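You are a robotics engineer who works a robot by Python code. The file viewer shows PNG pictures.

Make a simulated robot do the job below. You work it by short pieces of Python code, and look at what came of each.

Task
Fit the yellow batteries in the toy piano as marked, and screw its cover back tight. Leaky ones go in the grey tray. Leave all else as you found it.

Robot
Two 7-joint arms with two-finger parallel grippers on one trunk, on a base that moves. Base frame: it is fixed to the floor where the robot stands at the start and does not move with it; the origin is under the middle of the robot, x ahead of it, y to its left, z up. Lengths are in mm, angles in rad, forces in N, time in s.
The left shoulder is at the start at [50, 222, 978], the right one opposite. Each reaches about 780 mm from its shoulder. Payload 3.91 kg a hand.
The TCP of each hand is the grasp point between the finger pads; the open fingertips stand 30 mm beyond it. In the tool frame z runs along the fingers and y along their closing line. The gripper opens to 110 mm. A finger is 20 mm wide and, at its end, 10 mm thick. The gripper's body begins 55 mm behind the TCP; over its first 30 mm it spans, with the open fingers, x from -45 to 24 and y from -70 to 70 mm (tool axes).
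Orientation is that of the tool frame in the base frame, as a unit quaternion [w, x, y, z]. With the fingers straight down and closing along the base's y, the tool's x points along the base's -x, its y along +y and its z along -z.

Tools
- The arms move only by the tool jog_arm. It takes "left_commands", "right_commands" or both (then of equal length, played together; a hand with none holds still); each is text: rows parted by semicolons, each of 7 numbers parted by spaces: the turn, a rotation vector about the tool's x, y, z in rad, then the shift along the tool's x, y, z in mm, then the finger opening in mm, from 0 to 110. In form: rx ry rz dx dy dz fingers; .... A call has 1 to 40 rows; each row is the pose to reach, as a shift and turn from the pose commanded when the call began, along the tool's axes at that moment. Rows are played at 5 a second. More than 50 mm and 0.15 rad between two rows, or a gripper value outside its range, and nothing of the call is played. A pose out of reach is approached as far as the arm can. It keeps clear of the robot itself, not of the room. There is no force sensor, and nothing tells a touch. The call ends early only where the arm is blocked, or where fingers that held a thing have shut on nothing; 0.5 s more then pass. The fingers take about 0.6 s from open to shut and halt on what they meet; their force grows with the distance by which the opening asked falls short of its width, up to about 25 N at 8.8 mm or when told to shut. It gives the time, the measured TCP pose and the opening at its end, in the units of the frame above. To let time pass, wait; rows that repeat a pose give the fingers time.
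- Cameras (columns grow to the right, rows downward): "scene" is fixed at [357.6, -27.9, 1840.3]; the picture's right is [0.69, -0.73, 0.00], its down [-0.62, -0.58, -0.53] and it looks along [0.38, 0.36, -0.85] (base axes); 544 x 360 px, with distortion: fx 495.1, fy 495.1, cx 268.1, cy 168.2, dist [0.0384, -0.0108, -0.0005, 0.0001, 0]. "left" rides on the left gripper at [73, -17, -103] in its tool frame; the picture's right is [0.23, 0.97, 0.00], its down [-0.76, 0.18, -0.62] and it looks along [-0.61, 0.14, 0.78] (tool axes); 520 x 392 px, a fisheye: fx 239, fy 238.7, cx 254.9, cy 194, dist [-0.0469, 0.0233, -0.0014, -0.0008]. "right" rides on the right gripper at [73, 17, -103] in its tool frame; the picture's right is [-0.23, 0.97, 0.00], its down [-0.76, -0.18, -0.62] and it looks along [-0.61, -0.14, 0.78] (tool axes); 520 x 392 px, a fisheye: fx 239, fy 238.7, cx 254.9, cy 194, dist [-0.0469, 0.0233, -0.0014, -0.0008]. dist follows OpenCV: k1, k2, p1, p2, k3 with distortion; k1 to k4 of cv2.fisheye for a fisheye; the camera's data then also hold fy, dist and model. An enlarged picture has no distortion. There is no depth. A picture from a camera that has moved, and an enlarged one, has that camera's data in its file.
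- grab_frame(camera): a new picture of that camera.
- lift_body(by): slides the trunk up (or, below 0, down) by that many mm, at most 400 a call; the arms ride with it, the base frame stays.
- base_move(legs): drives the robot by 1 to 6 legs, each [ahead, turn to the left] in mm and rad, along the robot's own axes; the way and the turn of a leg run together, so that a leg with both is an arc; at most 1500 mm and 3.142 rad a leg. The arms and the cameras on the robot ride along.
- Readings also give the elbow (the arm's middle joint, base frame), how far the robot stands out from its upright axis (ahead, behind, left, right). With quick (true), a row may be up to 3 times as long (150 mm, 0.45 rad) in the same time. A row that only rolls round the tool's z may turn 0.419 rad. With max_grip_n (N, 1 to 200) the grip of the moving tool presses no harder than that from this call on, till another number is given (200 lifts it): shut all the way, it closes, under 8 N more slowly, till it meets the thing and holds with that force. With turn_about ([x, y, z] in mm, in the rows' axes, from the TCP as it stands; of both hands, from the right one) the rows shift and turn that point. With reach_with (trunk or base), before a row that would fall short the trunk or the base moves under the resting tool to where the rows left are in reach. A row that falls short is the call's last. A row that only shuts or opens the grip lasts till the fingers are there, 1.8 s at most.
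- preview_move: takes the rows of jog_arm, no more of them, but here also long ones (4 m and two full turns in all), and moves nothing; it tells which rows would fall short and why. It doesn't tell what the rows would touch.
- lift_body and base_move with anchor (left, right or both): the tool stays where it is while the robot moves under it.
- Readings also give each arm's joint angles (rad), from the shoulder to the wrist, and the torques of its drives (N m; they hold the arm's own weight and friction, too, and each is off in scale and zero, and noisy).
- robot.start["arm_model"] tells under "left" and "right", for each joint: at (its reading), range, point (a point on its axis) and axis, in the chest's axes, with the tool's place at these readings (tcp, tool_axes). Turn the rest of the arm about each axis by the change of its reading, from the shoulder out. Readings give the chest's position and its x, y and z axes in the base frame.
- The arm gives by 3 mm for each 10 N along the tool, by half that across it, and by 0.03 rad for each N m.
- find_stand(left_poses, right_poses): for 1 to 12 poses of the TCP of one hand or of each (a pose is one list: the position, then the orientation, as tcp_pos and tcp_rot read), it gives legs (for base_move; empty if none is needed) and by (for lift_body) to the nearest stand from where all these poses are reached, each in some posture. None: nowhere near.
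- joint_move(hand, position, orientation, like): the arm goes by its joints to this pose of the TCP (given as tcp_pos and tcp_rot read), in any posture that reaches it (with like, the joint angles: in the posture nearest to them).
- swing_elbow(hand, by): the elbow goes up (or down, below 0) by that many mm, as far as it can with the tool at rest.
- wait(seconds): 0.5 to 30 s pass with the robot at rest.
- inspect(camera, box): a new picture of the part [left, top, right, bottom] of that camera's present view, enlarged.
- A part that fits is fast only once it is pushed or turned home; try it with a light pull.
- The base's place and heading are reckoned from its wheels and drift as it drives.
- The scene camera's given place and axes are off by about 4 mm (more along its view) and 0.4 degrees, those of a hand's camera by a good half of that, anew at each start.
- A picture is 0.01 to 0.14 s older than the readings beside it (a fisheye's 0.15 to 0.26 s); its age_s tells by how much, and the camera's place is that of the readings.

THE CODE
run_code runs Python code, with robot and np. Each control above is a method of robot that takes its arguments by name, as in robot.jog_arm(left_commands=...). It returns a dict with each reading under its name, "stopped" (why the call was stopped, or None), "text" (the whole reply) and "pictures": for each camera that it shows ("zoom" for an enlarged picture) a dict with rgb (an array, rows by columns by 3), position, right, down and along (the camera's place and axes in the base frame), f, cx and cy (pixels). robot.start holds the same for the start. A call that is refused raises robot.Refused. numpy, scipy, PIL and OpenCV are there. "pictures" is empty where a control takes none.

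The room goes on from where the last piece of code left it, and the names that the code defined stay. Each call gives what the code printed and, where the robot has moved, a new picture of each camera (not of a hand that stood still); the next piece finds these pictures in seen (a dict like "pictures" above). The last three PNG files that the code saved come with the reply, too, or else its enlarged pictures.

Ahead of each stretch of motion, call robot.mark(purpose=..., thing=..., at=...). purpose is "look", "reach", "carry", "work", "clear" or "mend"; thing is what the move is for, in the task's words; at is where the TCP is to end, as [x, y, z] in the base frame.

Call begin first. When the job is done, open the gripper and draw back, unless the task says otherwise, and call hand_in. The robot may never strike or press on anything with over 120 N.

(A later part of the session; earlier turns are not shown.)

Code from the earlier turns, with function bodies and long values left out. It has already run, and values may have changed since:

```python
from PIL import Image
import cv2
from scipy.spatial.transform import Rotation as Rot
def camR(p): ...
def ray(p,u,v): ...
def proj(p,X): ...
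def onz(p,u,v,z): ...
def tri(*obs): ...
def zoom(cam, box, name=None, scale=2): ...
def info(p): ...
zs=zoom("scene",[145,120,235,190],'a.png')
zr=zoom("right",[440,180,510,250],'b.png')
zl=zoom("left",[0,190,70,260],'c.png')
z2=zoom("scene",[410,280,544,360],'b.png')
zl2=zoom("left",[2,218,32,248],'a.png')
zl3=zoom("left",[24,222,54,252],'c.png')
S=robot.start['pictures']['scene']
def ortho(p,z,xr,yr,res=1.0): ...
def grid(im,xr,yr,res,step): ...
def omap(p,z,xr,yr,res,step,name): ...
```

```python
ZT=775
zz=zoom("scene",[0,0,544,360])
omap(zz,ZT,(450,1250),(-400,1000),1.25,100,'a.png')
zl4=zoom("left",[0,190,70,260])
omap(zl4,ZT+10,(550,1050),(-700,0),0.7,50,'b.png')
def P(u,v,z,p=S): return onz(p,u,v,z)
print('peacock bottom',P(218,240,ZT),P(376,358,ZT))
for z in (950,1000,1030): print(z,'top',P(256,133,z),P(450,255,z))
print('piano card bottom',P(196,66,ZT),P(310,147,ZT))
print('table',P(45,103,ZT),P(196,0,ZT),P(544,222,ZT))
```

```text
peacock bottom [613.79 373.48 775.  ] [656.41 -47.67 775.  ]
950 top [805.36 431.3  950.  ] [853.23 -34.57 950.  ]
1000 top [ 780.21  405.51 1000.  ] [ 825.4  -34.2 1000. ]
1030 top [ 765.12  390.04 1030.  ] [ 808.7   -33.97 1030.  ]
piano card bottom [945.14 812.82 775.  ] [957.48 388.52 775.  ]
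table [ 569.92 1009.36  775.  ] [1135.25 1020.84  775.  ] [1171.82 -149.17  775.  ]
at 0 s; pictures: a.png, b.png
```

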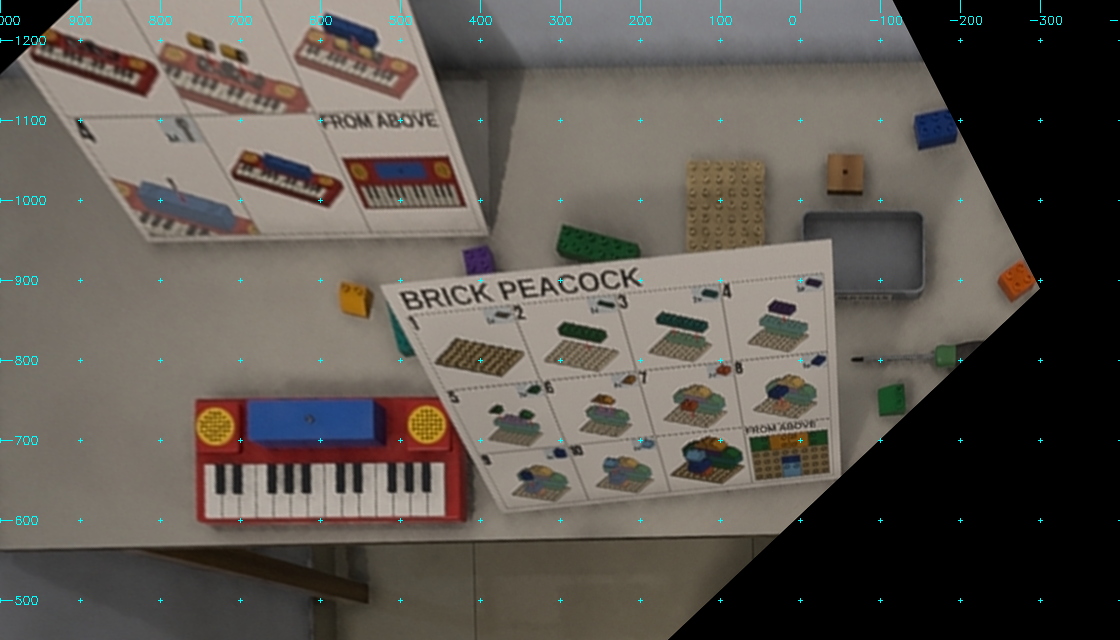

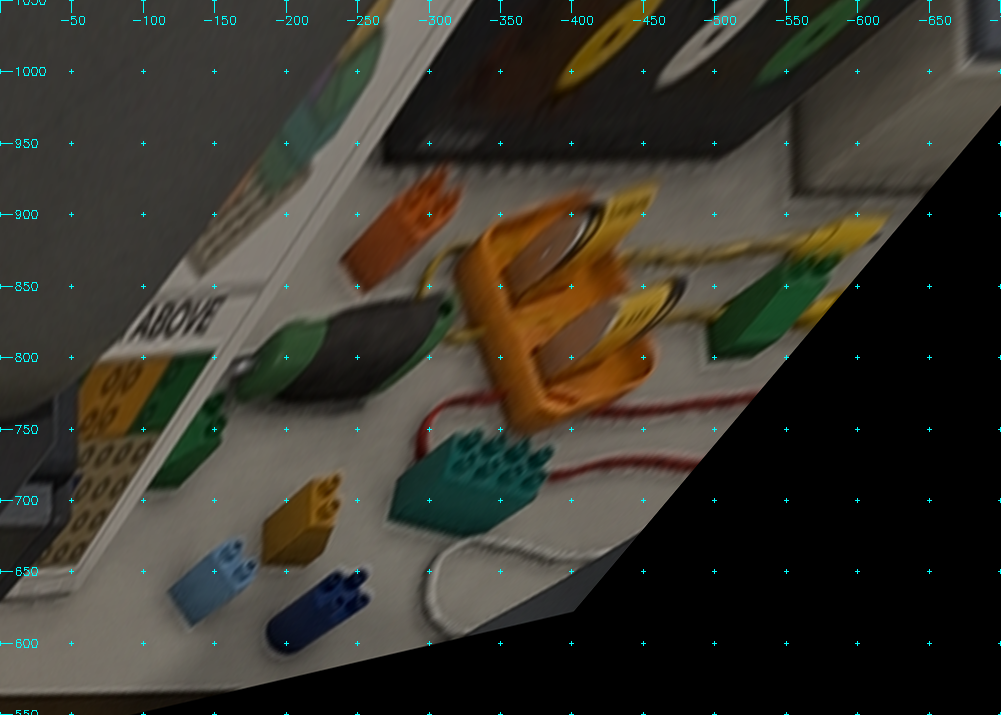

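```python
wl=zoom("left",[0,130,130,330]); wr=zoom("right",[380,120,520,330])
info(wl); info(wr)
print('knee R',tri((wl,283,267),(wr,428,316)),'knee L',tri((wl,398,302),(wr,537,281)))
print('shelf corner',tri((wl,117,420),(wr,335,521)))
print('leg foot R',tri((wl,207,380),(wr,362,470)),'leg foot L',tri((wl,616,464),(wr,766,370)))
print('bin',tri((wl,608,305),(wr,728,160)))
print('table corner R', onz(wr,167,611,ZT), 'L', onz(wl,741,597,ZT))
print('TV top', onz(zl4,130,447,1000), onz(zl4,130,447,950), ray(zl4,130,447))
Q=[0,0,1,0]
print(robot.find_stand(left_poses=[[706,581,1015]+Q,[706,620,835]+Q,[706,540,835]+Q,[830,680,820]+Q], right_poses=[[795,-210,810]+Q,[850,-385,812]+Q,[800,-400,812]+Q]))
print(robot.find_stand(left_poses=[[706,581,1015]+Q,[706,620,835]+Q,[706,540,835]+Q], right_poses=[[795,-210,810]+Q,[850,-385,812]+Q,[800,-400,812]+Q,[915,-100,815]+Q]))
```

```text
{'position': array([ 191.9,  386.1, 1107.1]), 'right': array([-0.23,  0.97, -0.  ]), 'down': array([0.76, 0.18, 0.62]), 'along': array([ 0.61,  0.14, -0.78]), 'f': 242.6, 'cx': 520.1, 'cy': 520.1, 'age_s': 0.219}
{'position': array([ 264.1,   66.7, 1082.7]), 'right': array([0.23, 0.97, 0.  ]), 'down': array([ 0.76, -0.18,  0.62]), 'along': array([ 0.61, -0.14, -0.78]), 'f': 242.6, 'cx': 520.1, 'cy': 520.1, 'age_s': 0.184}
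knee R (array([ 204.17, -127.45,  372.81]), [5.57, 5.57]) knee L (array([206.51, 117.83, 404.24]), [4.79, 4.79])
shelf corner (array([ 708.34, -822.93,  297.9 ]), [5.13, 5.13])
leg foot R (array([ 644.41, -840.27,  -38.72]), [9.47, 9.47]) leg foot L (array([614.39, 984.33, -36.86]), [0.6, 0.6])
bin (array([ 67.55, 653.25,  40.48]), [4.67, 4.67])
table corner R [ 578.2  -842.12  775.  ] L [ 556.38 1000.87  775.  ]
TV top [1040.56 -365.55 1000.  ] [1436.75 -716.46  950.  ] (array([ 191.9,  386.1, 1107.1]), array([ 0.75, -0.66, -0.09]))
{'stopped': None, 'text': 'legs: [[0.0, 0.38], [403.9, 0.0], [0.0, -0.38]]\nby: 0.0', 'legs': [[0.0, 0.38], [403.9, 0.0], [0.0, -0.38]], 'by': 0.0, 'pictures': {}}
{'stopped': None, 'text': 'legs: [[0.0, 0.197], [382.4, 0.0], [0.0, 0.065]]\nby: 100.0', 'legs': [[0.0, 0.197], [382.4, 0.0], [0.0, 0.065]], 'by': 100.0, 'pictures': {}}
at 0 s; pictures: scene, 022_zoom.png, 023_zoom.png
```

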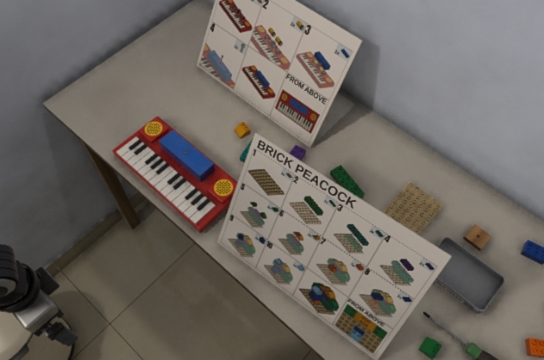

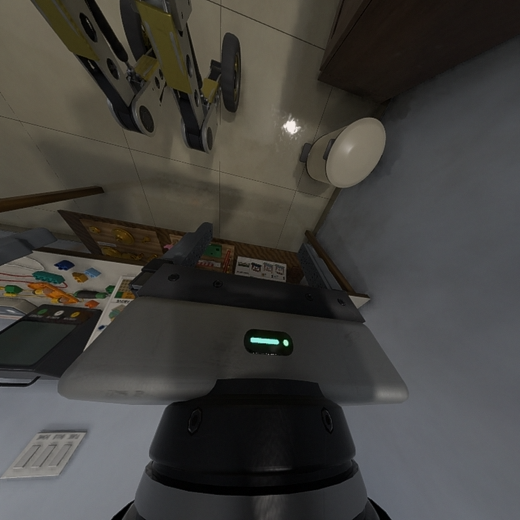

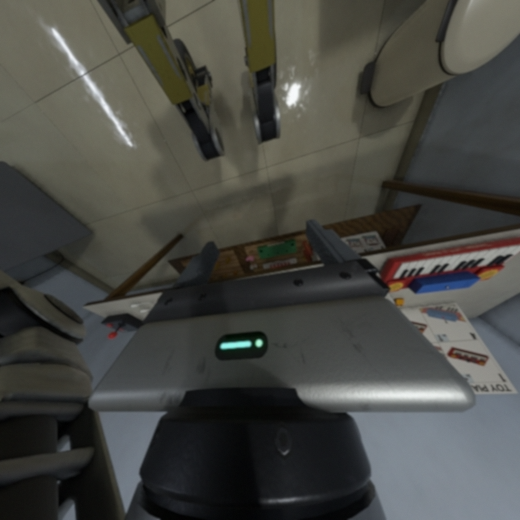

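```python
for z in (788,793,798):
    print(z,'A minus end',onz(zl2,432,456,z),'A plus end',onz(zl2,275,470,z),'B plus',onz(zl2,695,592,z),'B minus',onz(zl2,550,605,z))
print('driver', onz(zl3,778,555,791), onz(zl3,200,520,791))
AM=robot.start['arm_model']
def fk(hand,q,allp=False):
    m=AM[hand]; R=np.eye(3); t=np.zeros(3); pts=[]
    for i in range(7):
        p=np.array(m['point'][i]); a=np.array(m['axis'][i]); a=a/np.linalg.norm(a)
        pts.append(R@p+t)
        Ri=Rot.from_rotvec(a*(q[i]-m['at'][i])).as_matrix()
        t=t+R@(p-Ri@p); R=R@Ri
    pos=R@np.array(m['tcp'])+t; Rt=R@np.array(m['tool_axes']).T
    return (pos,Rt,pts) if allp else (pos,Rt)
for h in ('left','right'):
    pts=np.array(AM[h]['point']); print(h,np.linalg.norm(pts[3]-pts[1]),np.linalg.norm(pts[5]-pts[3]))
    for q4 in (0.035,0.2,0.4,0.6,0.8,1.0):
        p,R,pt=fk(h,[0,0,0,q4,0,0,0],True); print(q4,np.linalg.norm(pt[5]-pt[1]).round(1),end='; ')
    print(); print(fk(h,np.zeros(7),True))
def Rdown(yaw):  # tool x points along world angle yaw
    x=np.array([np.cos(yaw),np.sin(yaw),0]); z=np.array([0,0,-1.]); return np.c_[x,np.cross(z,x),z]
def quat(R): q=Rot.from_matrix(R).as_quat(); return [float(q[3]),float(q[0]),float(q[1]),float(q[2])]
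def mat(q): return Rot.from_quat([q[1],q[2],q[3],q[0]]).as_matrix()
Qm=quat(Rdown(-np.pi/2)); Qp=quat(Rdown(np.pi/2))
print(robot.find_stand(left_poses=[[706,581,1015]+Q,[706,581,1045]+Q], right_poses=[[795,-210,810]+Qp,[850,-385,812]+Qp,[800,-400,812]+Qp,[915,-100,815]+Qp,[706,620,835]+Qm,[800,600,820]+Qm]))
```

```text
788 A minus end [ 806.77 -393.84  788.  ] A plus end [ 824.17 -441.13  788.  ] B plus [ 867.54 -372.14  788.  ] B minus [ 885.37 -419.08  788.  ]
793 A minus end [ 797.14 -381.62  793.  ] A plus end [ 814.26 -428.17  793.  ] B plus [ 856.96 -360.26  793.  ] B minus [ 874.5  -406.47  793.  ]
798 A minus end [ 787.5  -369.39  798.  ] A plus end [ 804.36 -415.2   798.  ] B plus [ 846.37 -348.38  798.  ] B minus [ 863.64 -393.85  798.  ]
driver [ 786.37 -170.66  791.  ] [ 799.91 -282.56  791.  ]
left 298.2739177333479 288.7223060312452
0.035 586.2; 0.2 586.7; 0.4 581.9; 0.6 571.3; 0.8 555.0; 1.0 533.1; 
(array([  49.9 ,  222.08, -775.63]), array([[-1.,  0., -0.],
       [ 0.,  1., -0.],
       [ 0., -0., -1.]]), [array([ 50. , 157.8,   0. ]), array([ 50. , 222.2,   0. ]), array([ 50.  , 222.17, -89.27]), array([  69.94,  222.19, -297.61]), array([  49.86,  222.16, -389.82]), array([  49.88,  222.11, -585.63]), array([  49.84,  222.15, -640.63])])
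right 298.3124871673997 288.66494418269775
0.035 586.2; 0.2 586.7; 0.4 581.9; 0.6 571.3; 0.8 555.0; 1.0 533.1; 
(array([  50.03, -222.28, -775.61]), array([[-1.,  0., -0.],
       [ 0.,  1., -0.],
       [ 0., -0., -1.]]), [array([  50. , -157.8,    0. ]), array([  50. , -222.2,    0. ]), array([  50.04, -222.21,  -89.24]), array([  70.02, -222.17, -297.64]), array([  50.03, -222.24, -389.74]), array([  50.03, -222.27, -585.61]), array([  50.04, -222.28, -640.61])])
{'stopped': None, 'text': 'legs: None\nby: None', 'legs': None, 'by': None, 'pictures': {}}
at 0 s; pictures: scene
```

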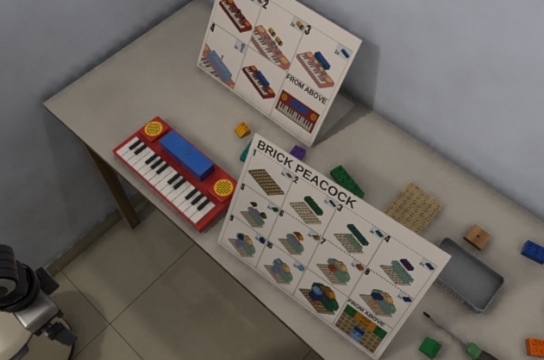

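```python
def standof(r,b=(-1.7,0.9,-0.003)):
    if r['legs'] is None: return None
    x,y,h=b
    for d,a in r['legs']:
        if abs(a)<1e-6: x+=d*np.cos(h); y+=d*np.sin(h)
        else: x+=d/a*(np.sin(h+a)-np.sin(h)); y-=d/a*(np.cos(h+a)-np.cos(h))
        h+=a
    return np.array([x,y,h]),r['by']
for x in (950,1000,1050,1100,1150,1250):
    print(x,standof(robot.find_stand(right_poses=[[x,-222,850]+Qp])), standof(robot.find_stand(right_poses=[[x,-222,850]+Qp],left_poses=[[x,222,850]+Qp])))
print('piano both',standof(robot.find_stand(left_poses=[[706,581,1015]+Q,[706,581,1045]+Q], right_poses=[[706,620,835]+Qm,[800,600,820]+Qm])))
print('piano both+tray',standof(robot.find_stand(left_poses=[[706,581,1015]+Q,[706,581,1045]+Q], right_poses=[[706,620,835]+Qm,[800,600,820]+Qm,[915,-100,815]+Qp,[795,-210,810]+Qp])))
print('right only',standof(robot.find_stand(right_poses=[[795,-210,810]+Qp,[865,-385,812]+Qp,[805,-405,812]+Qp,[915,-100,815]+Qp,[706,620,835]+Qm])))
print('split',standof(robot.find_stand(left_poses=[[706,581,1015]+Q,[706,581,1045]+Q], right_poses=[[795,-210,810]+Qp,[865,-385,812]+Qp,[805,-405,812]+Qp,[915,-100,815]+Qp])))
```

```text
950 (array([373.3 ,  -0.22,   0.26]), 0.0) (array([373.3 ,  -0.22,  -0.  ]), 0.0)
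1000 (array([373.08, -75.07,   0.52]), 0.0) None
1050 (array([ 372.94, -150.04,    1.04]), 0.0) None
1100 (array([ 372.94, -150.04,    1.04]), 0.0) None
1150 (array([ 372.47, -225.43,    1.57]), 100.0) None
1250 None None
piano both (array([299.8 , 374.65,   0.52]), 100.0)
piano both+tray (array([374.09, 299.85,   0.52]), 100.0)
right only None
split (array([373.53,  74.62,   0.26]), 100.0)
at 0 s; pictures: scene
```

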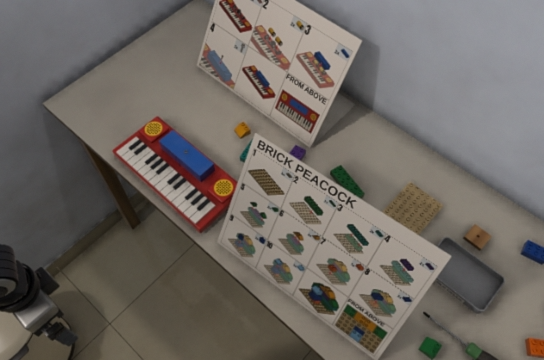

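```python
for y in (-1100,-1200,-1300,-1400):
    print(y,standof(robot.find_stand(right_poses=[[0,y,850]+Qp])))
for x in (-1100,-1200,-1300):
    print(x,standof(robot.find_stand(right_poses=[[x,0,850]+Qp])))
a=zoom("left",[0,0,260,120],'a.png'); b=zoom("right",[150,0,400,60],'b.png')
```

```text
-1100 (array([  -3.14, -449.1 ,   -0.  ]), 0.0)
-1200 (array([  -3.38, -524.1 ,   -0.  ]), 0.0)
-1300 (array([  -3.86, -674.1 ,   -0.  ]), 0.0)
-1400 (array([  -4.1, -749.1,   -0. ]), 0.0)
-1100 (array([-751.35,  152.86,   -0.  ]), 0.0)
-1200 (array([-826.2 ,  153.49,   -0.  ]), 0.0)
-1300 (array([-901.24,  227.72,   -0.  ]), 0.0)
at 0 s; pictures: scene, a.png, b.png
```

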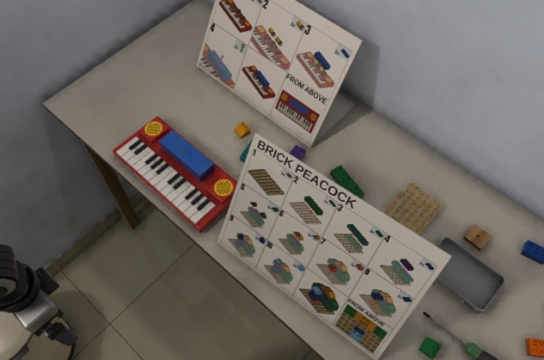

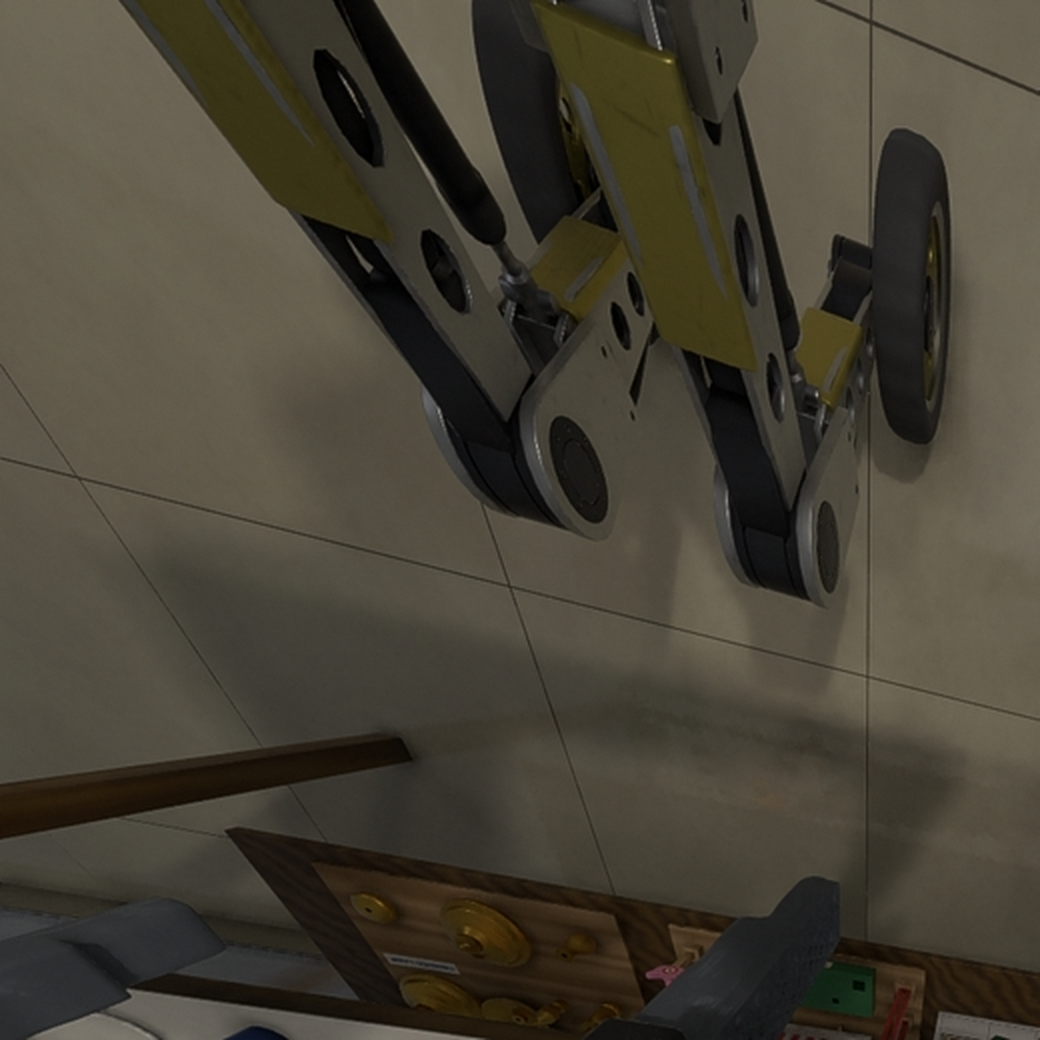

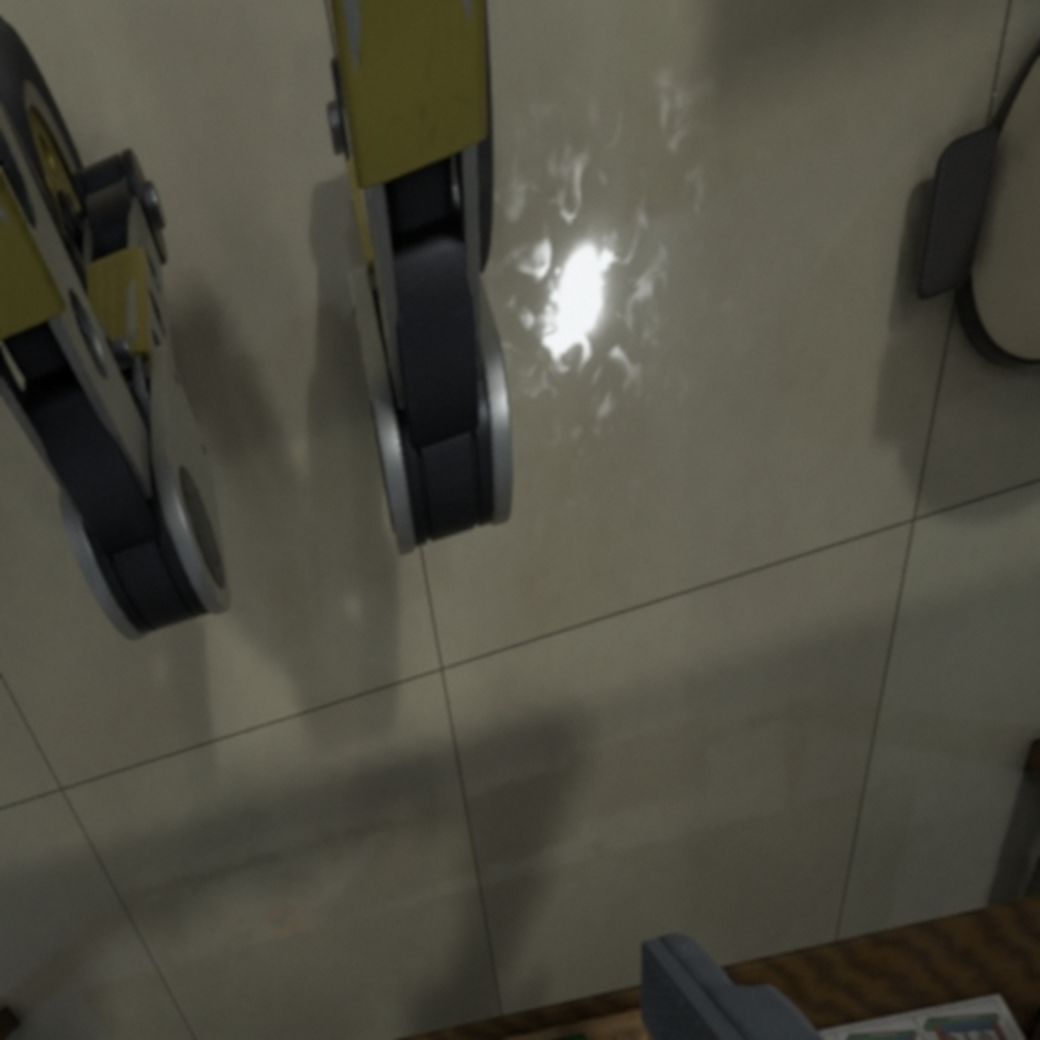

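```python
ST=dict(robot.start)
CMD={h:(np.array(ST[h+'_tcp_pos'],float),mat(ST[h+'_tcp_rot'])) for h in ('left','right')}
GR={'left':110.,'right':110.}
def pose(h): return np.array(ST[h+'_tcp_pos'],float),mat(ST[h+'_tcp_rot'])
def rows_txt(p0,R0,seq):
    out=[]
    for p,R,g in seq:
        rv=Rot.from_matrix(R0.T@R).as_rotvec(); d=R0.T@(np.array(p)-p0)
        out.append('%.5f %.5f %.5f %.3f %.3f %.3f %.1f'%(*rv,*d,g))
    return '; '.join(out)
p0,R0=pose('right')
for D in (540,555,565,575,582,590):
    r=robot.preview_move(right_commands=rows_txt(p0,R0,[([50+D,-222,788],R0,110)]))
    print(D,r['text'])
print(r.keys())
print('cabinet',onz(wl,637,160,0),onz(wl,772,203,0))
```

```text
540 every row is in reach
555 every row is in reach
565 every row is in reach
575 every row is in reach
582 every row is in reach
590 every row is in reach
dict_keys(['stopped', 'text', 'every row is in reach', 'pictures'])
cabinet [-217.97  610.41    0.  ] [-239.98 1023.26    0.  ]
at 0 s; pictures: scene
```

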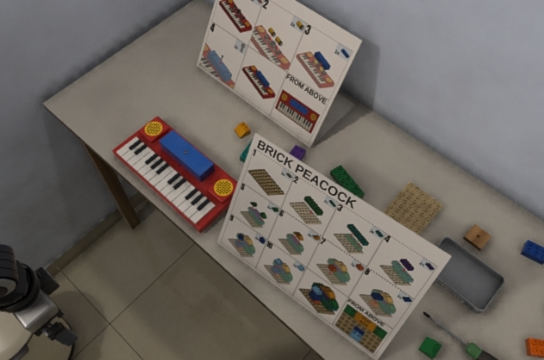

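```python
for D in (600,620):
    r=robot.preview_move(right_commands=rows_txt(p0,R0,[([50+D,-222,788],R0,110)])); print(D,r['text'])
def asif(stand,dz):
    Rz=Rot.from_euler('z',-stand[2]).as_matrix()
    return lambda p,R,g=60:(Rz@(np.array(p,float)-[stand[0],stand[1],dz]),Rz@R,g)
d2r=np.pi/180
for stand in ([370,204,0.8],[370,215,0.7],[370,190,0.9]):
    T=asif(stand,90); print(stand)
    seq=[T([700,100,1100],Rdown(245*d2r)),T([790,-195,950],Rdown(270*d2r)),T([790,-195,810],Rdown(270*d2r)),T([805,-405,880],Rdown(290*d2r)),T([805,-405,815],Rdown(290*d2r)),
         T([750,-150,1100],Rdown(270*d2r)),T([820,150,1120],Rdown(270*d2r)),T([706,540,1000],Rdown(270*d2r)),T([706,540,835],Rdown(270*d2r)),T([706,620,835],Rdown(270*d2r)),T([800,600,820],Rdown(270*d2r))]
    print(robot.preview_move(right_commands=rows_txt(p0,R0,seq))['text'])
    seq=[T([706,581,1060],Rdown(200*d2r)),T([706,581,1015],Rdown(200*d2r))]
    print(robot.preview_move(left_commands=rows_txt(*pose('left'),seq))['text'])
```

```text
600 right hand would fall short: row 1 (row 1: the arm is stretched; short by 19.0 mm and 0.0 rad; no clear posture reaches the last pose from here; it does with the base 100.0 mm ahead and 0.0 to the left; it does with the tool turned by [0.367, -0.367, 0.0] rad about the base axes; with reach_with the robot looks for a place from which the rows are in reach)
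620 right hand would fall short: row 1 (row 1: the arm is stretched; short by 47.0 mm and 0.0 rad; no clear posture reaches the last pose from here; it does with the base 100.0 mm ahead and 0.0 to the left; it does with the tool turned by [0.0, -0.524, 0.0] rad about the base axes; with reach_with the robot looks for a place from which the rows are in reach)
[370, 204, 0.8]
right hand would fall short: row 1, 2, 3, 4, 5, 6, 7 (row 1: joint 1, 6 at its end (1 is at the shoulder); short by 39.0 mm and 0.035 rad; another posture of the arm reaches the last pose; with reach_with the robot looks for a place from which the rows are in reach)
left hand would fall short: row 1, 2 (row 1: joint 1, 2 at its end (1 is at the shoulder); short by 133.0 mm and 0.14 rad; another posture of the arm reaches the last pose; with reach_with the robot looks for a place from which the rows are in reach)
[370, 215, 0.7]
right hand would fall short: row 1, 2, 3, 4, 5, 6, 7 (row 1: joint 1, 6 at its end (1 is at the shoulder); short by 22.0 mm and 0.017 rad; another posture of the arm reaches the last pose; with reach_with the robot looks for a place from which the rows are in reach)
left hand would fall short: row 1, 2 (row 1: joint 2 at its end (1 is at the shoulder); short by 91.0 mm and 0.07 rad; another posture of the arm reaches the last pose; with reach_with the robot looks for a place from which the rows are in reach)
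[370, 190, 0.9]
right hand would fall short: row 1, 2, 3, 4, 5, 6, 7, 8 (row 1: joint 1, 6 at its end (1 is at the shoulder); short by 50.0 mm and 0.035 rad; another posture of the arm reaches the last pose; with reach_with the robot looks for a place from which the rows are in reach)
left hand would fall short: row 1, 2 (row 1: joint 2 at its end (1 is at the shoulder); short by 177.0 mm and 0.209 rad; another posture of the arm reaches the last pose; with reach_with the robot looks for a place from which the rows are in reach)
at 0 s; pictures: scene
```

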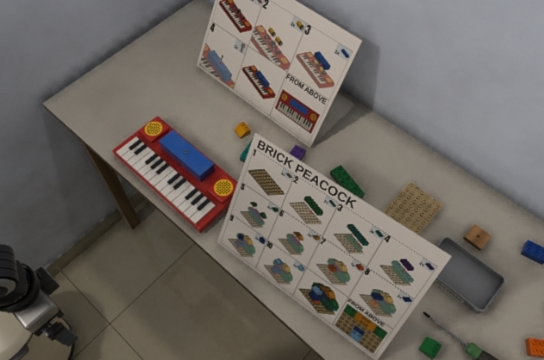

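```python
from scipy.optimize import least_squares
def Rz(a): return Rot.from_euler('z',a).as_matrix()
def swivel(hand,pts):
    s,e,w=pts[1],pts[3],pts[5]; n=(w-s)/np.linalg.norm(w-s)
    up=np.array([0,0,1.])-n*n[2]; up/=np.linalg.norm(up); out=np.cross(n,up)*(1 if hand=='right' else -1)
    v=e-s; return np.arctan2(v@up,v@out)
def ik(hand,p,R,sw,q0,chest,lim=True):
    cp,cR=chest; pl=cR.T@(np.array(p,float)-cp); Rl=cR.T@R
    rg=np.array(AM[hand]['range'])
    def f(q):
        a,B,pts=fk(hand,q,True)
        ds=(swivel(hand,pts)-sw+np.pi)%(2*np.pi)-np.pi
        return np.r_[(a-pl),200*Rot.from_matrix(Rl.T@B).as_rotvec(),20*ds]
    r=least_squares(f,np.clip(q0,rg[:,0]+1e-3,rg[:,1]-1e-3),bounds=(rg[:,0],rg[:,1]),max_nfev=60)
    return r.x,np.linalg.norm(r.fun[:6]),r.fun[6]/20
def sheet(a,b,c,n=14):
    a,b,c=[np.array(v,float) for v in (a,b,c)]
    return np.array([a+(b-a)*s+(c-a)*t for s in np.linspace(0,1,2*n) for t in np.linspace(0,1,n)])
OBS={'card':sheet([614,373,775],[656,-48,775],[765,390,1035]),'card2':sheet([945,813,775],[957,388,775],[1095,818,1035]),
     'tv':np.r_[sheet([940,-270,775],[940,-520,775],[940,-270,1030]),sheet([940,-270,1050],[940,-520,1050],[1150,-270,1050]),sheet([940,-270,775],[1150,-270,775],[940,-270,1030])]}
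def segd(P,a,b):
    d=b-a; t=np.clip((P-a)@d/(d@d),0,1); return np.linalg.norm(P-a-np.outer(t,d),axis=1).min()
def caps(hand,q,chest):
    cp,cR=chest; p,R,pts=fk(hand,q,True); W=lambda v:cR@v+cp; Tl=lambda v:W(p+R@np.array(v,float))
    return {'upper':(W(pts[1]),W(pts[3]),55),'fore':(W(pts[3]),W(pts[5]),48),'wrist':(W(pts[5]),Tl([0,0,-90]),45),
            'body':(Tl([-10,-45,-85]),Tl([-10,45,-85]),40),'cam':(Tl([40,0,-110]),Tl([75,0,-110]),30),'fing':(Tl([0,0,-50]),Tl([0,0,8]),30)}
def clear(hand,q,chest):
    best=(1e9,)
    for n,(a,b,r) in caps(hand,q,chest).items():
        for o,Pp in OBS.items():
            d=segd(Pp,a,b)-r
            if d<best[0]: best=(round(d),n,o)
    return best
import time; t=time.time()
for stand,zc in (([370,204,0.8],1110),([370,204,0.8],1060)):
    ch=(np.array([stand[0],stand[1],zc]),Rz(stand[2])); print(stand,zc)
    for nm,p,psi,q0 in (('near',[706,540,835],270,[1.6,0,-2,1,1.6,-1.5,0]),('far',[706,620,835],270,[1.6,0,-2,1,1.6,-1.5,0]),('cover',[800,600,820],270,[1.6,0,-2,1,1.6,-1.5,0]),
                        ('drv',[790,-195,810],270,[1.6,2.2,-2,1,1.6,-1.5,-2]),('A',[805,-405,815],290,[1.6,2.2,-2,1,1.6,-1.5,-2]),('B',[865,-385,815],110,[1.6,2.2,-2,1,1.6,-1.5,0]),('tray',[915,-110,815],270,[1.6,2.0,-2,1,1.6,-1.5,-1])):
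        for sw in (0,25,50):
            q,e,ds=ik('right',p,Rdown(psi*d2r),sw*d2r,np.array(q0),ch); print(nm,sw,q,round(e,1),round(ds/d2r),clear('right',q,ch))
print(time.time()-t)
```

```text
[370, 204, 0.8] 1110
near 0 [ 1.43  0.19 -1.65  1.34  1.46 -1.43  0.39] 0.0 0 (-32, 'fore', 'card')
near 25 [ 1.69  0.12 -2.04  1.34  1.8  -1.16  0.37] 0.0 0 (6, 'fore', 'card')
near 50 [ 1.9  -0.04 -2.4   1.34  2.21 -0.91  0.24] 0.0 0 (41, 'fore', 'card')
far 0 [ 1.43 -0.14 -1.65  0.75  1.51 -1.43  0.12] 0.0 0 (3, 'upper', 'card')
far 25 [ 1.58 -0.18 -2.03  0.75  1.93 -1.27  0.1 ] 0.0 0 (26, 'fore', 'card')
far 50 [ 1.71 -0.27 -2.41  0.75  2.37 -1.14  0.01] 0.0 0 (55, 'fore', 'card')
cover 0 [ 1.4  -0.07 -1.63  0.54  1.52 -1.4  -0.15] 0.0 0 (-31, 'fore', 'card')
cover 25 [ 1.51 -0.1  -2.04  0.54  1.95 -1.29 -0.17] 0.0 0 (-14, 'fore', 'card')
cover 50 [ 1.6  -0.17 -2.45  0.54  2.39 -1.19 -0.24] 0.0 0 (4, 'fore', 'card')
drv 0 [ 1.55  2.57 -1.95  1.88  1.46 -1.2  -1.44] 1.6 15 (94, 'body', 'tv')
drv 25 [ 1.39  2.52 -1.97  1.89  1.56 -1.05 -1.43] 0.0 0 (95, 'body', 'tv')
drv 50 [ 0.97  2.38 -1.97  1.89  1.85 -0.69 -1.49] 0.0 0 (95, 'body', 'tv')
A 0 [ 1.83  2.32 -1.83  0.79  1.5  -1.4  -2.63] 0.0 0 (56, 'body', 'tv')
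A 25 [ 1.6   2.26 -2.07  0.79  1.9  -1.23 -2.65] 0.0 0 (56, 'body', 'tv')
A 50 [ 1.38  2.17 -2.29  0.79  2.35 -1.08 -2.75] 0.0 0 (56, 'body', 'tv')
B 0 [ 1.9   2.15 -1.91  0.65  1.51 -1.39  0.56] 0.0 0 (-10, 'body', 'tv')
B 25 [ 1.66  2.09 -2.12  0.65  1.93 -1.26  0.53] 0.0 0 (-10, 'body', 'tv')
B 50 [ 1.43  2.01 -2.33  0.65  2.37 -1.14  0.45] 0.0 0 (-10, 'body', 'tv')
tray 0 [ 1.87  2.18 -2.01  1.71  1.37 -1.41 -1.19] 0.0 0 (59, 'cam', 'tv')
tray 25 [ 1.29  2.07 -1.81  1.71  1.65 -1.07 -1.17] 0.0 0 (59, 'cam', 'tv')
tray 50 [ 0.59  2.05 -1.48  1.71  2.   -0.75 -1.27] 0.0 0 (59, 'cam', 'tv')
[370, 204, 0.8] 1060
near 0 [ 1.51  0.21 -1.6   1.38  1.52 -1.51  0.4 ] 0.0 0 (-47, 'fore', 'card')
near 25 [ 1.78  0.15 -2.    1.38  1.87 -1.24  0.36] 0.0 0 (-6, 'fore', 'card')
near 50 [ 2.   -0.01 -2.35  1.38  2.27 -0.99  0.22] 0.0 0 (32, 'fore', 'card')
far 0 [ 1.51 -0.12 -1.6   0.8   1.55 -1.51  0.15] 0.0 0 (-15, 'upper', 'card')
far 25 [ 1.68 -0.15 -1.98  0.8   1.95 -1.34  0.12] 0.0 0 (11, 'fore', 'card')
far 50 [ 1.82 -0.25 -2.36  0.8   2.38 -1.2   0.02] 0.0 0 (43, 'fore', 'card')
cover 0 [ 1.49 -0.03 -1.6   0.64  1.54 -1.49 -0.1 ] 0.0 0 (-41, 'fore', 'card')
cover 25 [ 1.62 -0.06 -2.01  0.64  1.96 -1.35 -0.13] 0.0 0 (-31, 'fore', 'card')
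cover 50 [ 1.72 -0.14 -2.42  0.64  2.4  -1.24 -0.21] 0.0 0 (-8, 'fore', 'card')
drv 0 [ 1.33  2.57 -1.8   1.92  1.64 -1.18 -1.45] 3.8 22 (92, 'body', 'tv')
drv 25 [ 1.25  2.57 -1.81  1.94  1.69 -1.09 -1.46] 0.3 2 (95, 'body', 'tv')
drv 50 [ 0.86  2.48 -1.82  1.94  1.98 -0.76 -1.57] 0.0 0 (95, 'body', 'tv')
A 0 [ 1.7   2.34 -1.71  0.86  1.53 -1.48 -2.59] 0.0 0 (56, 'body', 'tv')
A 25 [ 1.45  2.3  -1.92  0.86  1.93 -1.3  -2.62] 0.0 0 (56, 'body', 'tv')
A 50 [ 1.2   2.22 -2.12  0.86  2.36 -1.14 -2.73] 0.0 0 (56, 'body', 'tv')
B 0 [ 1.73  2.17 -1.74  0.74  1.54 -1.48  0.6 ] 0.0 0 (-10, 'body', 'tv')
B 25 [ 1.46  2.13 -1.92  0.74  1.95 -1.32  0.57] 0.0 0 (-10, 'body', 'tv')
B 50 [ 1.19  2.07 -2.09  0.74  2.38 -1.19  0.48] 0.0 0 (-10, 'body', 'tv')
tray 0 [ 1.73  2.18 -1.8   1.75  1.46 -1.49 -1.18] 0.0 0 (59, 'cam', 'tv')
tray 25 [ 1.13  2.13 -1.59  1.75  1.74 -1.15 -1.19] 0.0 0 (59, 'cam', 'tv')
tray 50 [ 0.52  2.17 -1.36  1.75  2.1  -0.83 -1.33] 0.0 0 (55, 'fore', 'card')
1.039600133895874
at 0 s; pictures: none, as the robot has not moved
```

```python
def Rx(a): return Rot.from_euler('x',a).as_matrix()
def Ry(a): return Rot.from_euler('y',a).as_matrix()
def margin(hand,q): rg=np.array(AM[hand]['range']); m=np.minimum(q-rg[:,0],rg[:,1]-q); return round(float(m.min()),2),int(m.argmin())+1
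Q0={'right':np.array([1.1,0.6,-1.2,1.6,1.2,-1.4,0.]),'left':np.array([1.1,0.6,-1.2,1.6,1.2,-1.4,0.])}
def show(nm,hand,p,R,ch,sws=(-50,-25,0)):
    for sw in sws:
        best=None
        for q7 in (0,-2,2):
            q0=Q0[hand].copy(); q0[6]=q7
            r=ik(hand,p,R,sw*d2r,q0,ch)
            if best is None or r[1]<best[1]-.1: best=r
            if r[1]<.1: break
        q,e,ds=best; print('%-9s'%nm,hand[0],sw,q,round(e,1),round(ds/d2r),margin(hand,q),clear(hand,q,ch))
stand=[345,105,0.1]; zc=1180
ch=(np.array([stand[0],stand[1],zc]),Rz(stand[2]))
H=np.array([680,135,1060.]); Y=Rz(0.1)
RL=Y@Rx(-55*d2r)@Rdown(np.pi); RR=Y@Rx(55*d2r)@Rdown(270*d2r)
print(RL[:,2],RR[:,2])
show('cellHO','left',H-22*RL[:,2],RL,ch); show('cellHO','right',H-22*RR[:,2],RR,ch)
H=np.array([680,130,1090.])
RL=Y@Rx(-35*d2r)@Rdown(np.pi); RR=Y@Rx(55*d2r)@Rdown(90*d2r)
show('drvHO','left',H-62*RL[:,2],RL,ch); show('drvHOpre','left',H-150*RL[:,2],RL,ch); show('drvHO','right',H,RR,ch)
show('screw','left',[706,581,1020],Rdown(np.pi),ch)
show('near','left',[706,540,835],Rdown(90*d2r),ch); show('far','left',[706,620,835],Rdown(270*d2r),ch); show('cover','left',[800,630,820],Rdown(270*d2r),ch)
show('drv','right',[790,-195,810],Rdown(270*d2r),ch); show('B','right',[860,-385,815],Rdown(200*d2r)@Ry(-0.2),ch); show('tray','right',[910,-100,815],Rdown(np.pi)@Ry(-0.0),ch)
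print((Rdown(200*d2r)@Ry(-0.2))[:,2])
```

```text
[ 0.08 -0.82 -0.57] [-0.08  0.82 -0.57]
cellHO    l -50 [ 0.69  0.5  -0.54  2.24  1.47 -1.44  1.27] 0.0 0 (0.27, 4) (72, 'body', 'card')
cellHO    l -25 [ 1.02  0.79 -0.94  2.24  1.65 -1.04  1.28] 0.0 0 (0.27, 4) (72, 'body', 'card')
cellHO    l 0 [ 1.57  0.91 -1.57  2.24  1.9  -0.65  1.17] 0.0 0 (0.27, 4) (72, 'body', 'card')
cellHO    r -50 [ 0.68  0.51 -0.52  2.25  1.49 -1.45 -0.31] 0.0 0 (0.27, 4) (75, 'body', 'card')
cellHO    r -25 [ 1.    0.81 -0.92  2.25  1.67 -1.05 -0.32] 0.0 0 (0.27, 4) (75, 'body', 'card')
cellHO    r 0 [ 1.58  0.94 -1.57  2.25  1.93 -0.66 -0.44] 0.0 0 (0.27, 4) (75, 'body', 'card')
drvHO     l -50 [ 1.1   0.33 -0.56  2.12  1.57 -1.89  1.56] 0.0 0 (0.12, 6) (93, 'upper', 'card')
drvHO     l -25 [ 1.38  0.61 -0.92  2.12  1.77 -1.5   1.52] 0.0 0 (0.39, 4) (118, 'fing', 'card')
drvHO     l 0 [ 1.83  0.76 -1.43  2.12  2.   -1.14  1.4 ] 0.0 0 (0.39, 4) (118, 'fing', 'card')
drvHOpre  l -50 [ 1.31  0.45 -0.47  2.03  1.83 -1.94  1.58] 0.0 0 (0.07, 6) (133, 'upper', 'card')
drvHOpre  l -25 [ 1.58  0.73 -0.87  2.03  2.03 -1.59  1.44] 0.0 0 (0.42, 6) (174, 'fing', 'card')
drvHOpre  l 0 [ 2.06  0.88 -1.46  2.03  2.28 -1.27  1.23] 0.0 0 (0.49, 4) (174, 'fing', 'card')
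drvHO     r -50 [ 0.76  0.47 -0.55  2.24  1.48 -1.46  2.9 ] 0.0 0 (0.1, 7) (76, 'body', 'card')
drvHO     r -25 [ 1.08  0.76 -0.94  2.24  1.67 -1.06  2.9 ] 0.0 0 (0.11, 7) (76, 'body', 'card')
drvHO     r 0 [ 1.62  0.89 -1.55  2.24  1.92 -0.67  2.78] 0.0 0 (0.22, 7) (76, 'body', 'card')
screw     l -50 [ 0.69  1.14 -0.32  1.7   1.27 -2.01  0.17] 0.9 20 (0.0, 6) (129, 'body', 'card')
screw     l -25 [ 0.76  1.2  -0.44  1.69  1.33 -1.95  0.19] 0.0 0 (0.06, 6) (129, 'body', 'card')
screw     l 0 [ 1.81  1.37 -1.76  1.69  1.63 -1.62  0.22] 0.0 0 (0.39, 6) (129, 'body', 'card')
near      l -50 [ 0.23  0.66 -0.01  1.67  0.68 -1.87 -1.6 ] 0.0 0 (0.14, 6) (107, 'body', 'card')
near      l -25 [ 0.32  0.97 -0.38  1.67  1.01 -1.63 -1.38] 0.0 0 (0.38, 6) (107, 'body', 'card')
near      l 0 [ 0.78  1.21 -1.09  1.67  1.28 -1.33 -1.24] 0.0 0 (0.68, 6) (107, 'body', 'card')
far       l -50 [ 0.29  0.72  0.08  1.44  0.67 -1.81  1.31] 0.0 0 (0.2, 6) (131, 'cam', 'card')
far       l -25 [ 0.33  1.   -0.28  1.44  1.03 -1.59  1.51] 0.0 0 (0.42, 6) (131, 'cam', 'card')
far       l 0 [ 0.7   1.23 -0.96  1.44  1.34 -1.32  1.62] 0.0 0 (0.69, 6) (131, 'cam', 'card')
cover     l -50 [ 0.75  0.65 -0.27  0.86  0.66 -1.6   1.24] 0.0 0 (0.41, 6) (116, 'body', 'card2')
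cover     l -25 [ 0.87  0.81 -0.75  0.86  1.05 -1.46  1.36] 0.0 0 (0.55, 6) (116, 'body', 'card2')
cover     l 0 [ 1.1   0.9  -1.33  0.86  1.43 -1.29  1.42] 0.0 0 (0.72, 6) (116, 'body', 'card2')
drv       r -50 [ 0.26  0.6  -0.17  1.67  0.64 -1.81 -1.27] 0.0 0 (0.19, 6) (95, 'body', 'tv')
drv       r -25 [ 0.42  0.9  -0.58  1.67  0.96 -1.58 -1.04] 0.0 0 (0.43, 6) (95, 'body', 'tv')
drv       r 0 [ 0.89  1.09 -1.27  1.67  1.23 -1.29 -0.89] 0.0 0 (0.72, 6) (95, 'body', 'tv')
B         r -50 [ 0.47  0.76  0.03  1.03  0.77 -1.48 -0.64] 0.0 0 (0.53, 6) (32, 'body', 'tv')
B         r -25 [ 0.53  0.97 -0.4   1.03  1.13 -1.3  -0.51] 0.0 0 (0.71, 6) (32, 'body', 'tv')
B         r 0 [ 0.8   1.13 -1.03  1.03  1.48 -1.09 -0.45] 0.0 0 (0.92, 6) (32, 'body', 'tv')
tray      r -50 [ 0.79  0.39 -0.57  1.08  0.65 -1.66  0.37] 0.0 0 (0.35, 6) (53, 'fore', 'card')
tray      r -25 [ 0.96  0.54 -1.03  1.08  1.03 -1.49  0.52] 0.0 0 (0.51, 6) (62, 'fore', 'card')
tray      r 0 [ 1.21  0.6  -1.54  1.08  1.39 -1.28  0.6 ] 0.0 0 (0.73, 6) (64, 'fore', 'card')
[ 0.19  0.07 -0.98]
at 0 s; pictures: none, as the robot has not moved
```

```python
def upd(r,verbose=True):
    for k,v in r.items():
        if k not in('pictures',): ST[k]=v
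    if verbose: print(r['text'])
    elif r['stopped']: print('STOPPED',r['text'])
    return r
def chest(): return np.array(ST['chest position'],float),np.array(ST['chest axes'],float).T
robot.mark(purpose="reach",thing="screwdriver",at=[790,-195,810])
upd(robot.lift_body(by=200))
r=upd(robot.base_move(legs=[[185,0.545],[184,-0.362]]))
```

```text
time_s: 3.1
left_tcp_pos: [266.0, 402.9, 1202.5]
left_tcp_rot: [0.0, -0.001, 1.0, 0.0]
left_grip_width: 110.0
left_joint angles: [0.489, 1.955, 0.051, 1.981, 2.14, -1.913, 0.424]
left_joint torques: [2.55, 9.16, 4.69, -2.25, 0.15, -0.09, 0.02]
left_elbow: [18.9, 497.7, 1286.2]
right_tcp_pos: [337.2, 51.8, 1179.2]
right_tcp_rot: [0.0, 0.001, 1.0, 0.0]
right_grip_width: 109.8
right_joint angles: [1.763, 0.016, -1.124, 1.581, 1.787, -2.009, 1.658]
right_joint torques: [11.2, 0.65, 5.48, -0.94, 0.15, -0.08, -0.18]
right_elbow: [340.0, -208.1, 1238.0]
trunk travel left (down, up): [-420.0, 63.0]
robot x, y, heading: [-1.7, 0.9, -0.003]
stands out: [400.0, 293.0, 568.0, 293.0]
chest position: [0.6, 0.8, 1177.6]
chest axes: [[1.0, 0.0, 0.0], [0.0, 1.0, 0.0], [0.0, 0.0, 1.0]]
time_s: 6.6
left_tcp_pos: [539.0, 548.6, 1203.2]
left_tcp_rot: [0.0, -0.079, 0.997, 0.0]
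left_grip_width: 110.0
left_joint angles: [0.483, 1.957, 0.054, 1.979, 2.142, -1.913, 0.424]
left_joint torques: [3.26, 8.63, 4.52, -2.15, 0.14, -0.1, 0.05]
left_elbow: [275.5, 598.6, 1285.9]
right_tcp_pos: [666.2, 212.5, 1179.1]
right_tcp_rot: [-0.001, -0.079, 0.997, -0.001]
right_grip_width: 109.8
right_joint angles: [1.763, 0.014, -1.124, 1.581, 1.789, -2.011, 1.658]
right_joint torques: [10.56, 1.86, 5.06, -0.59, 0.03, 0.03, -0.06]
right_elbow: [711.3, -42.7, 1245.5]
trunk travel left (down, up): [-419.0, 63.0]
robot x, y, heading: [342.8, 111.4, 0.163]
stands out: [400.0, 293.0, 567.0, 293.0]
chest position: [340.9, 108.1, 1177.1]
chest axes: [[0.9874, 0.1581, 0.0003], [-0.1581, 0.9874, 0.0], [-0.0003, 0.0, 1.0]]
at 7 s; pictures: scene, right, left
```

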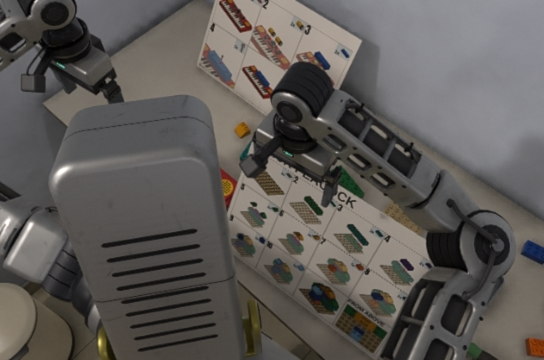

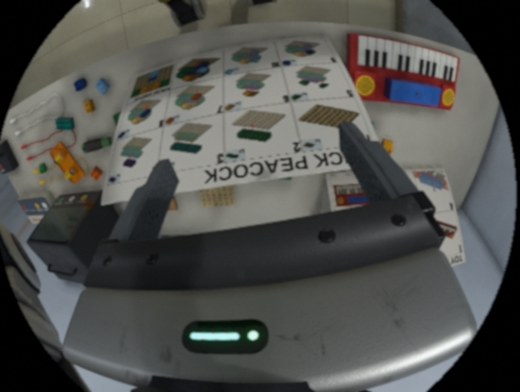

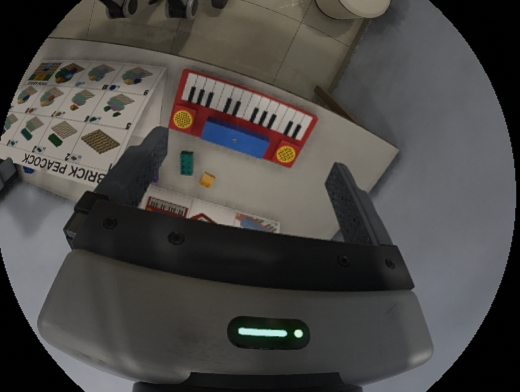

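```python
def look(cam,X,half,name=None,scale=2):
    p=robot.grab_frame(camera=cam)['pictures'][cam]
    u,v=proj(p,X)[0]; H,W=p['rgb'].shape[:2]
    box=[max(0,u-half),max(0,v-half),min(W,u+half),min(H,v+half)]
    return zoom(cam,box,name,scale)
L1=look('left',[706,581,830],40,'a.png'); R1=look('right',[706,581,830],32,'b.png'); R1d=look('right',[790,-260,790],36,'c.png')
info(L1); info(R1); info(R1d)
```

```text
{'position': array([ 469.7,  518.2, 1308.1]), 'right': array([-0.38,  0.93, -0.  ]), 'down': array([0.72, 0.3 , 0.62]), 'along': array([ 0.58,  0.23, -0.78]), 'f': 2856.2, 'cx': 702.1, 'cy': 1148.7, 'age_s': 0.221}
{'position': array([ 589.8,  216.2, 1282.6]), 'right': array([ 0.07,  1.  , -0.  ]), 'down': array([ 0.78, -0.05,  0.62]), 'along': array([ 0.62, -0.04, -0.78]), 'f': 1563.6, 'cx': -1009.3, 'cy': 1407.5, 'age_s': 0.186}
{'position': array([ 589.8,  216.2, 1282.6]), 'right': array([ 0.07,  1.  , -0.  ]), 'down': array([ 0.78, -0.05,  0.62]), 'along': array([ 0.62, -0.04, -0.78]), 'f': 1626.4, 'cx': 2038.3, 'cy': 963.9, 'age_s': 0.186}
at 7 s; pictures: a.png, b.png, c.png
```

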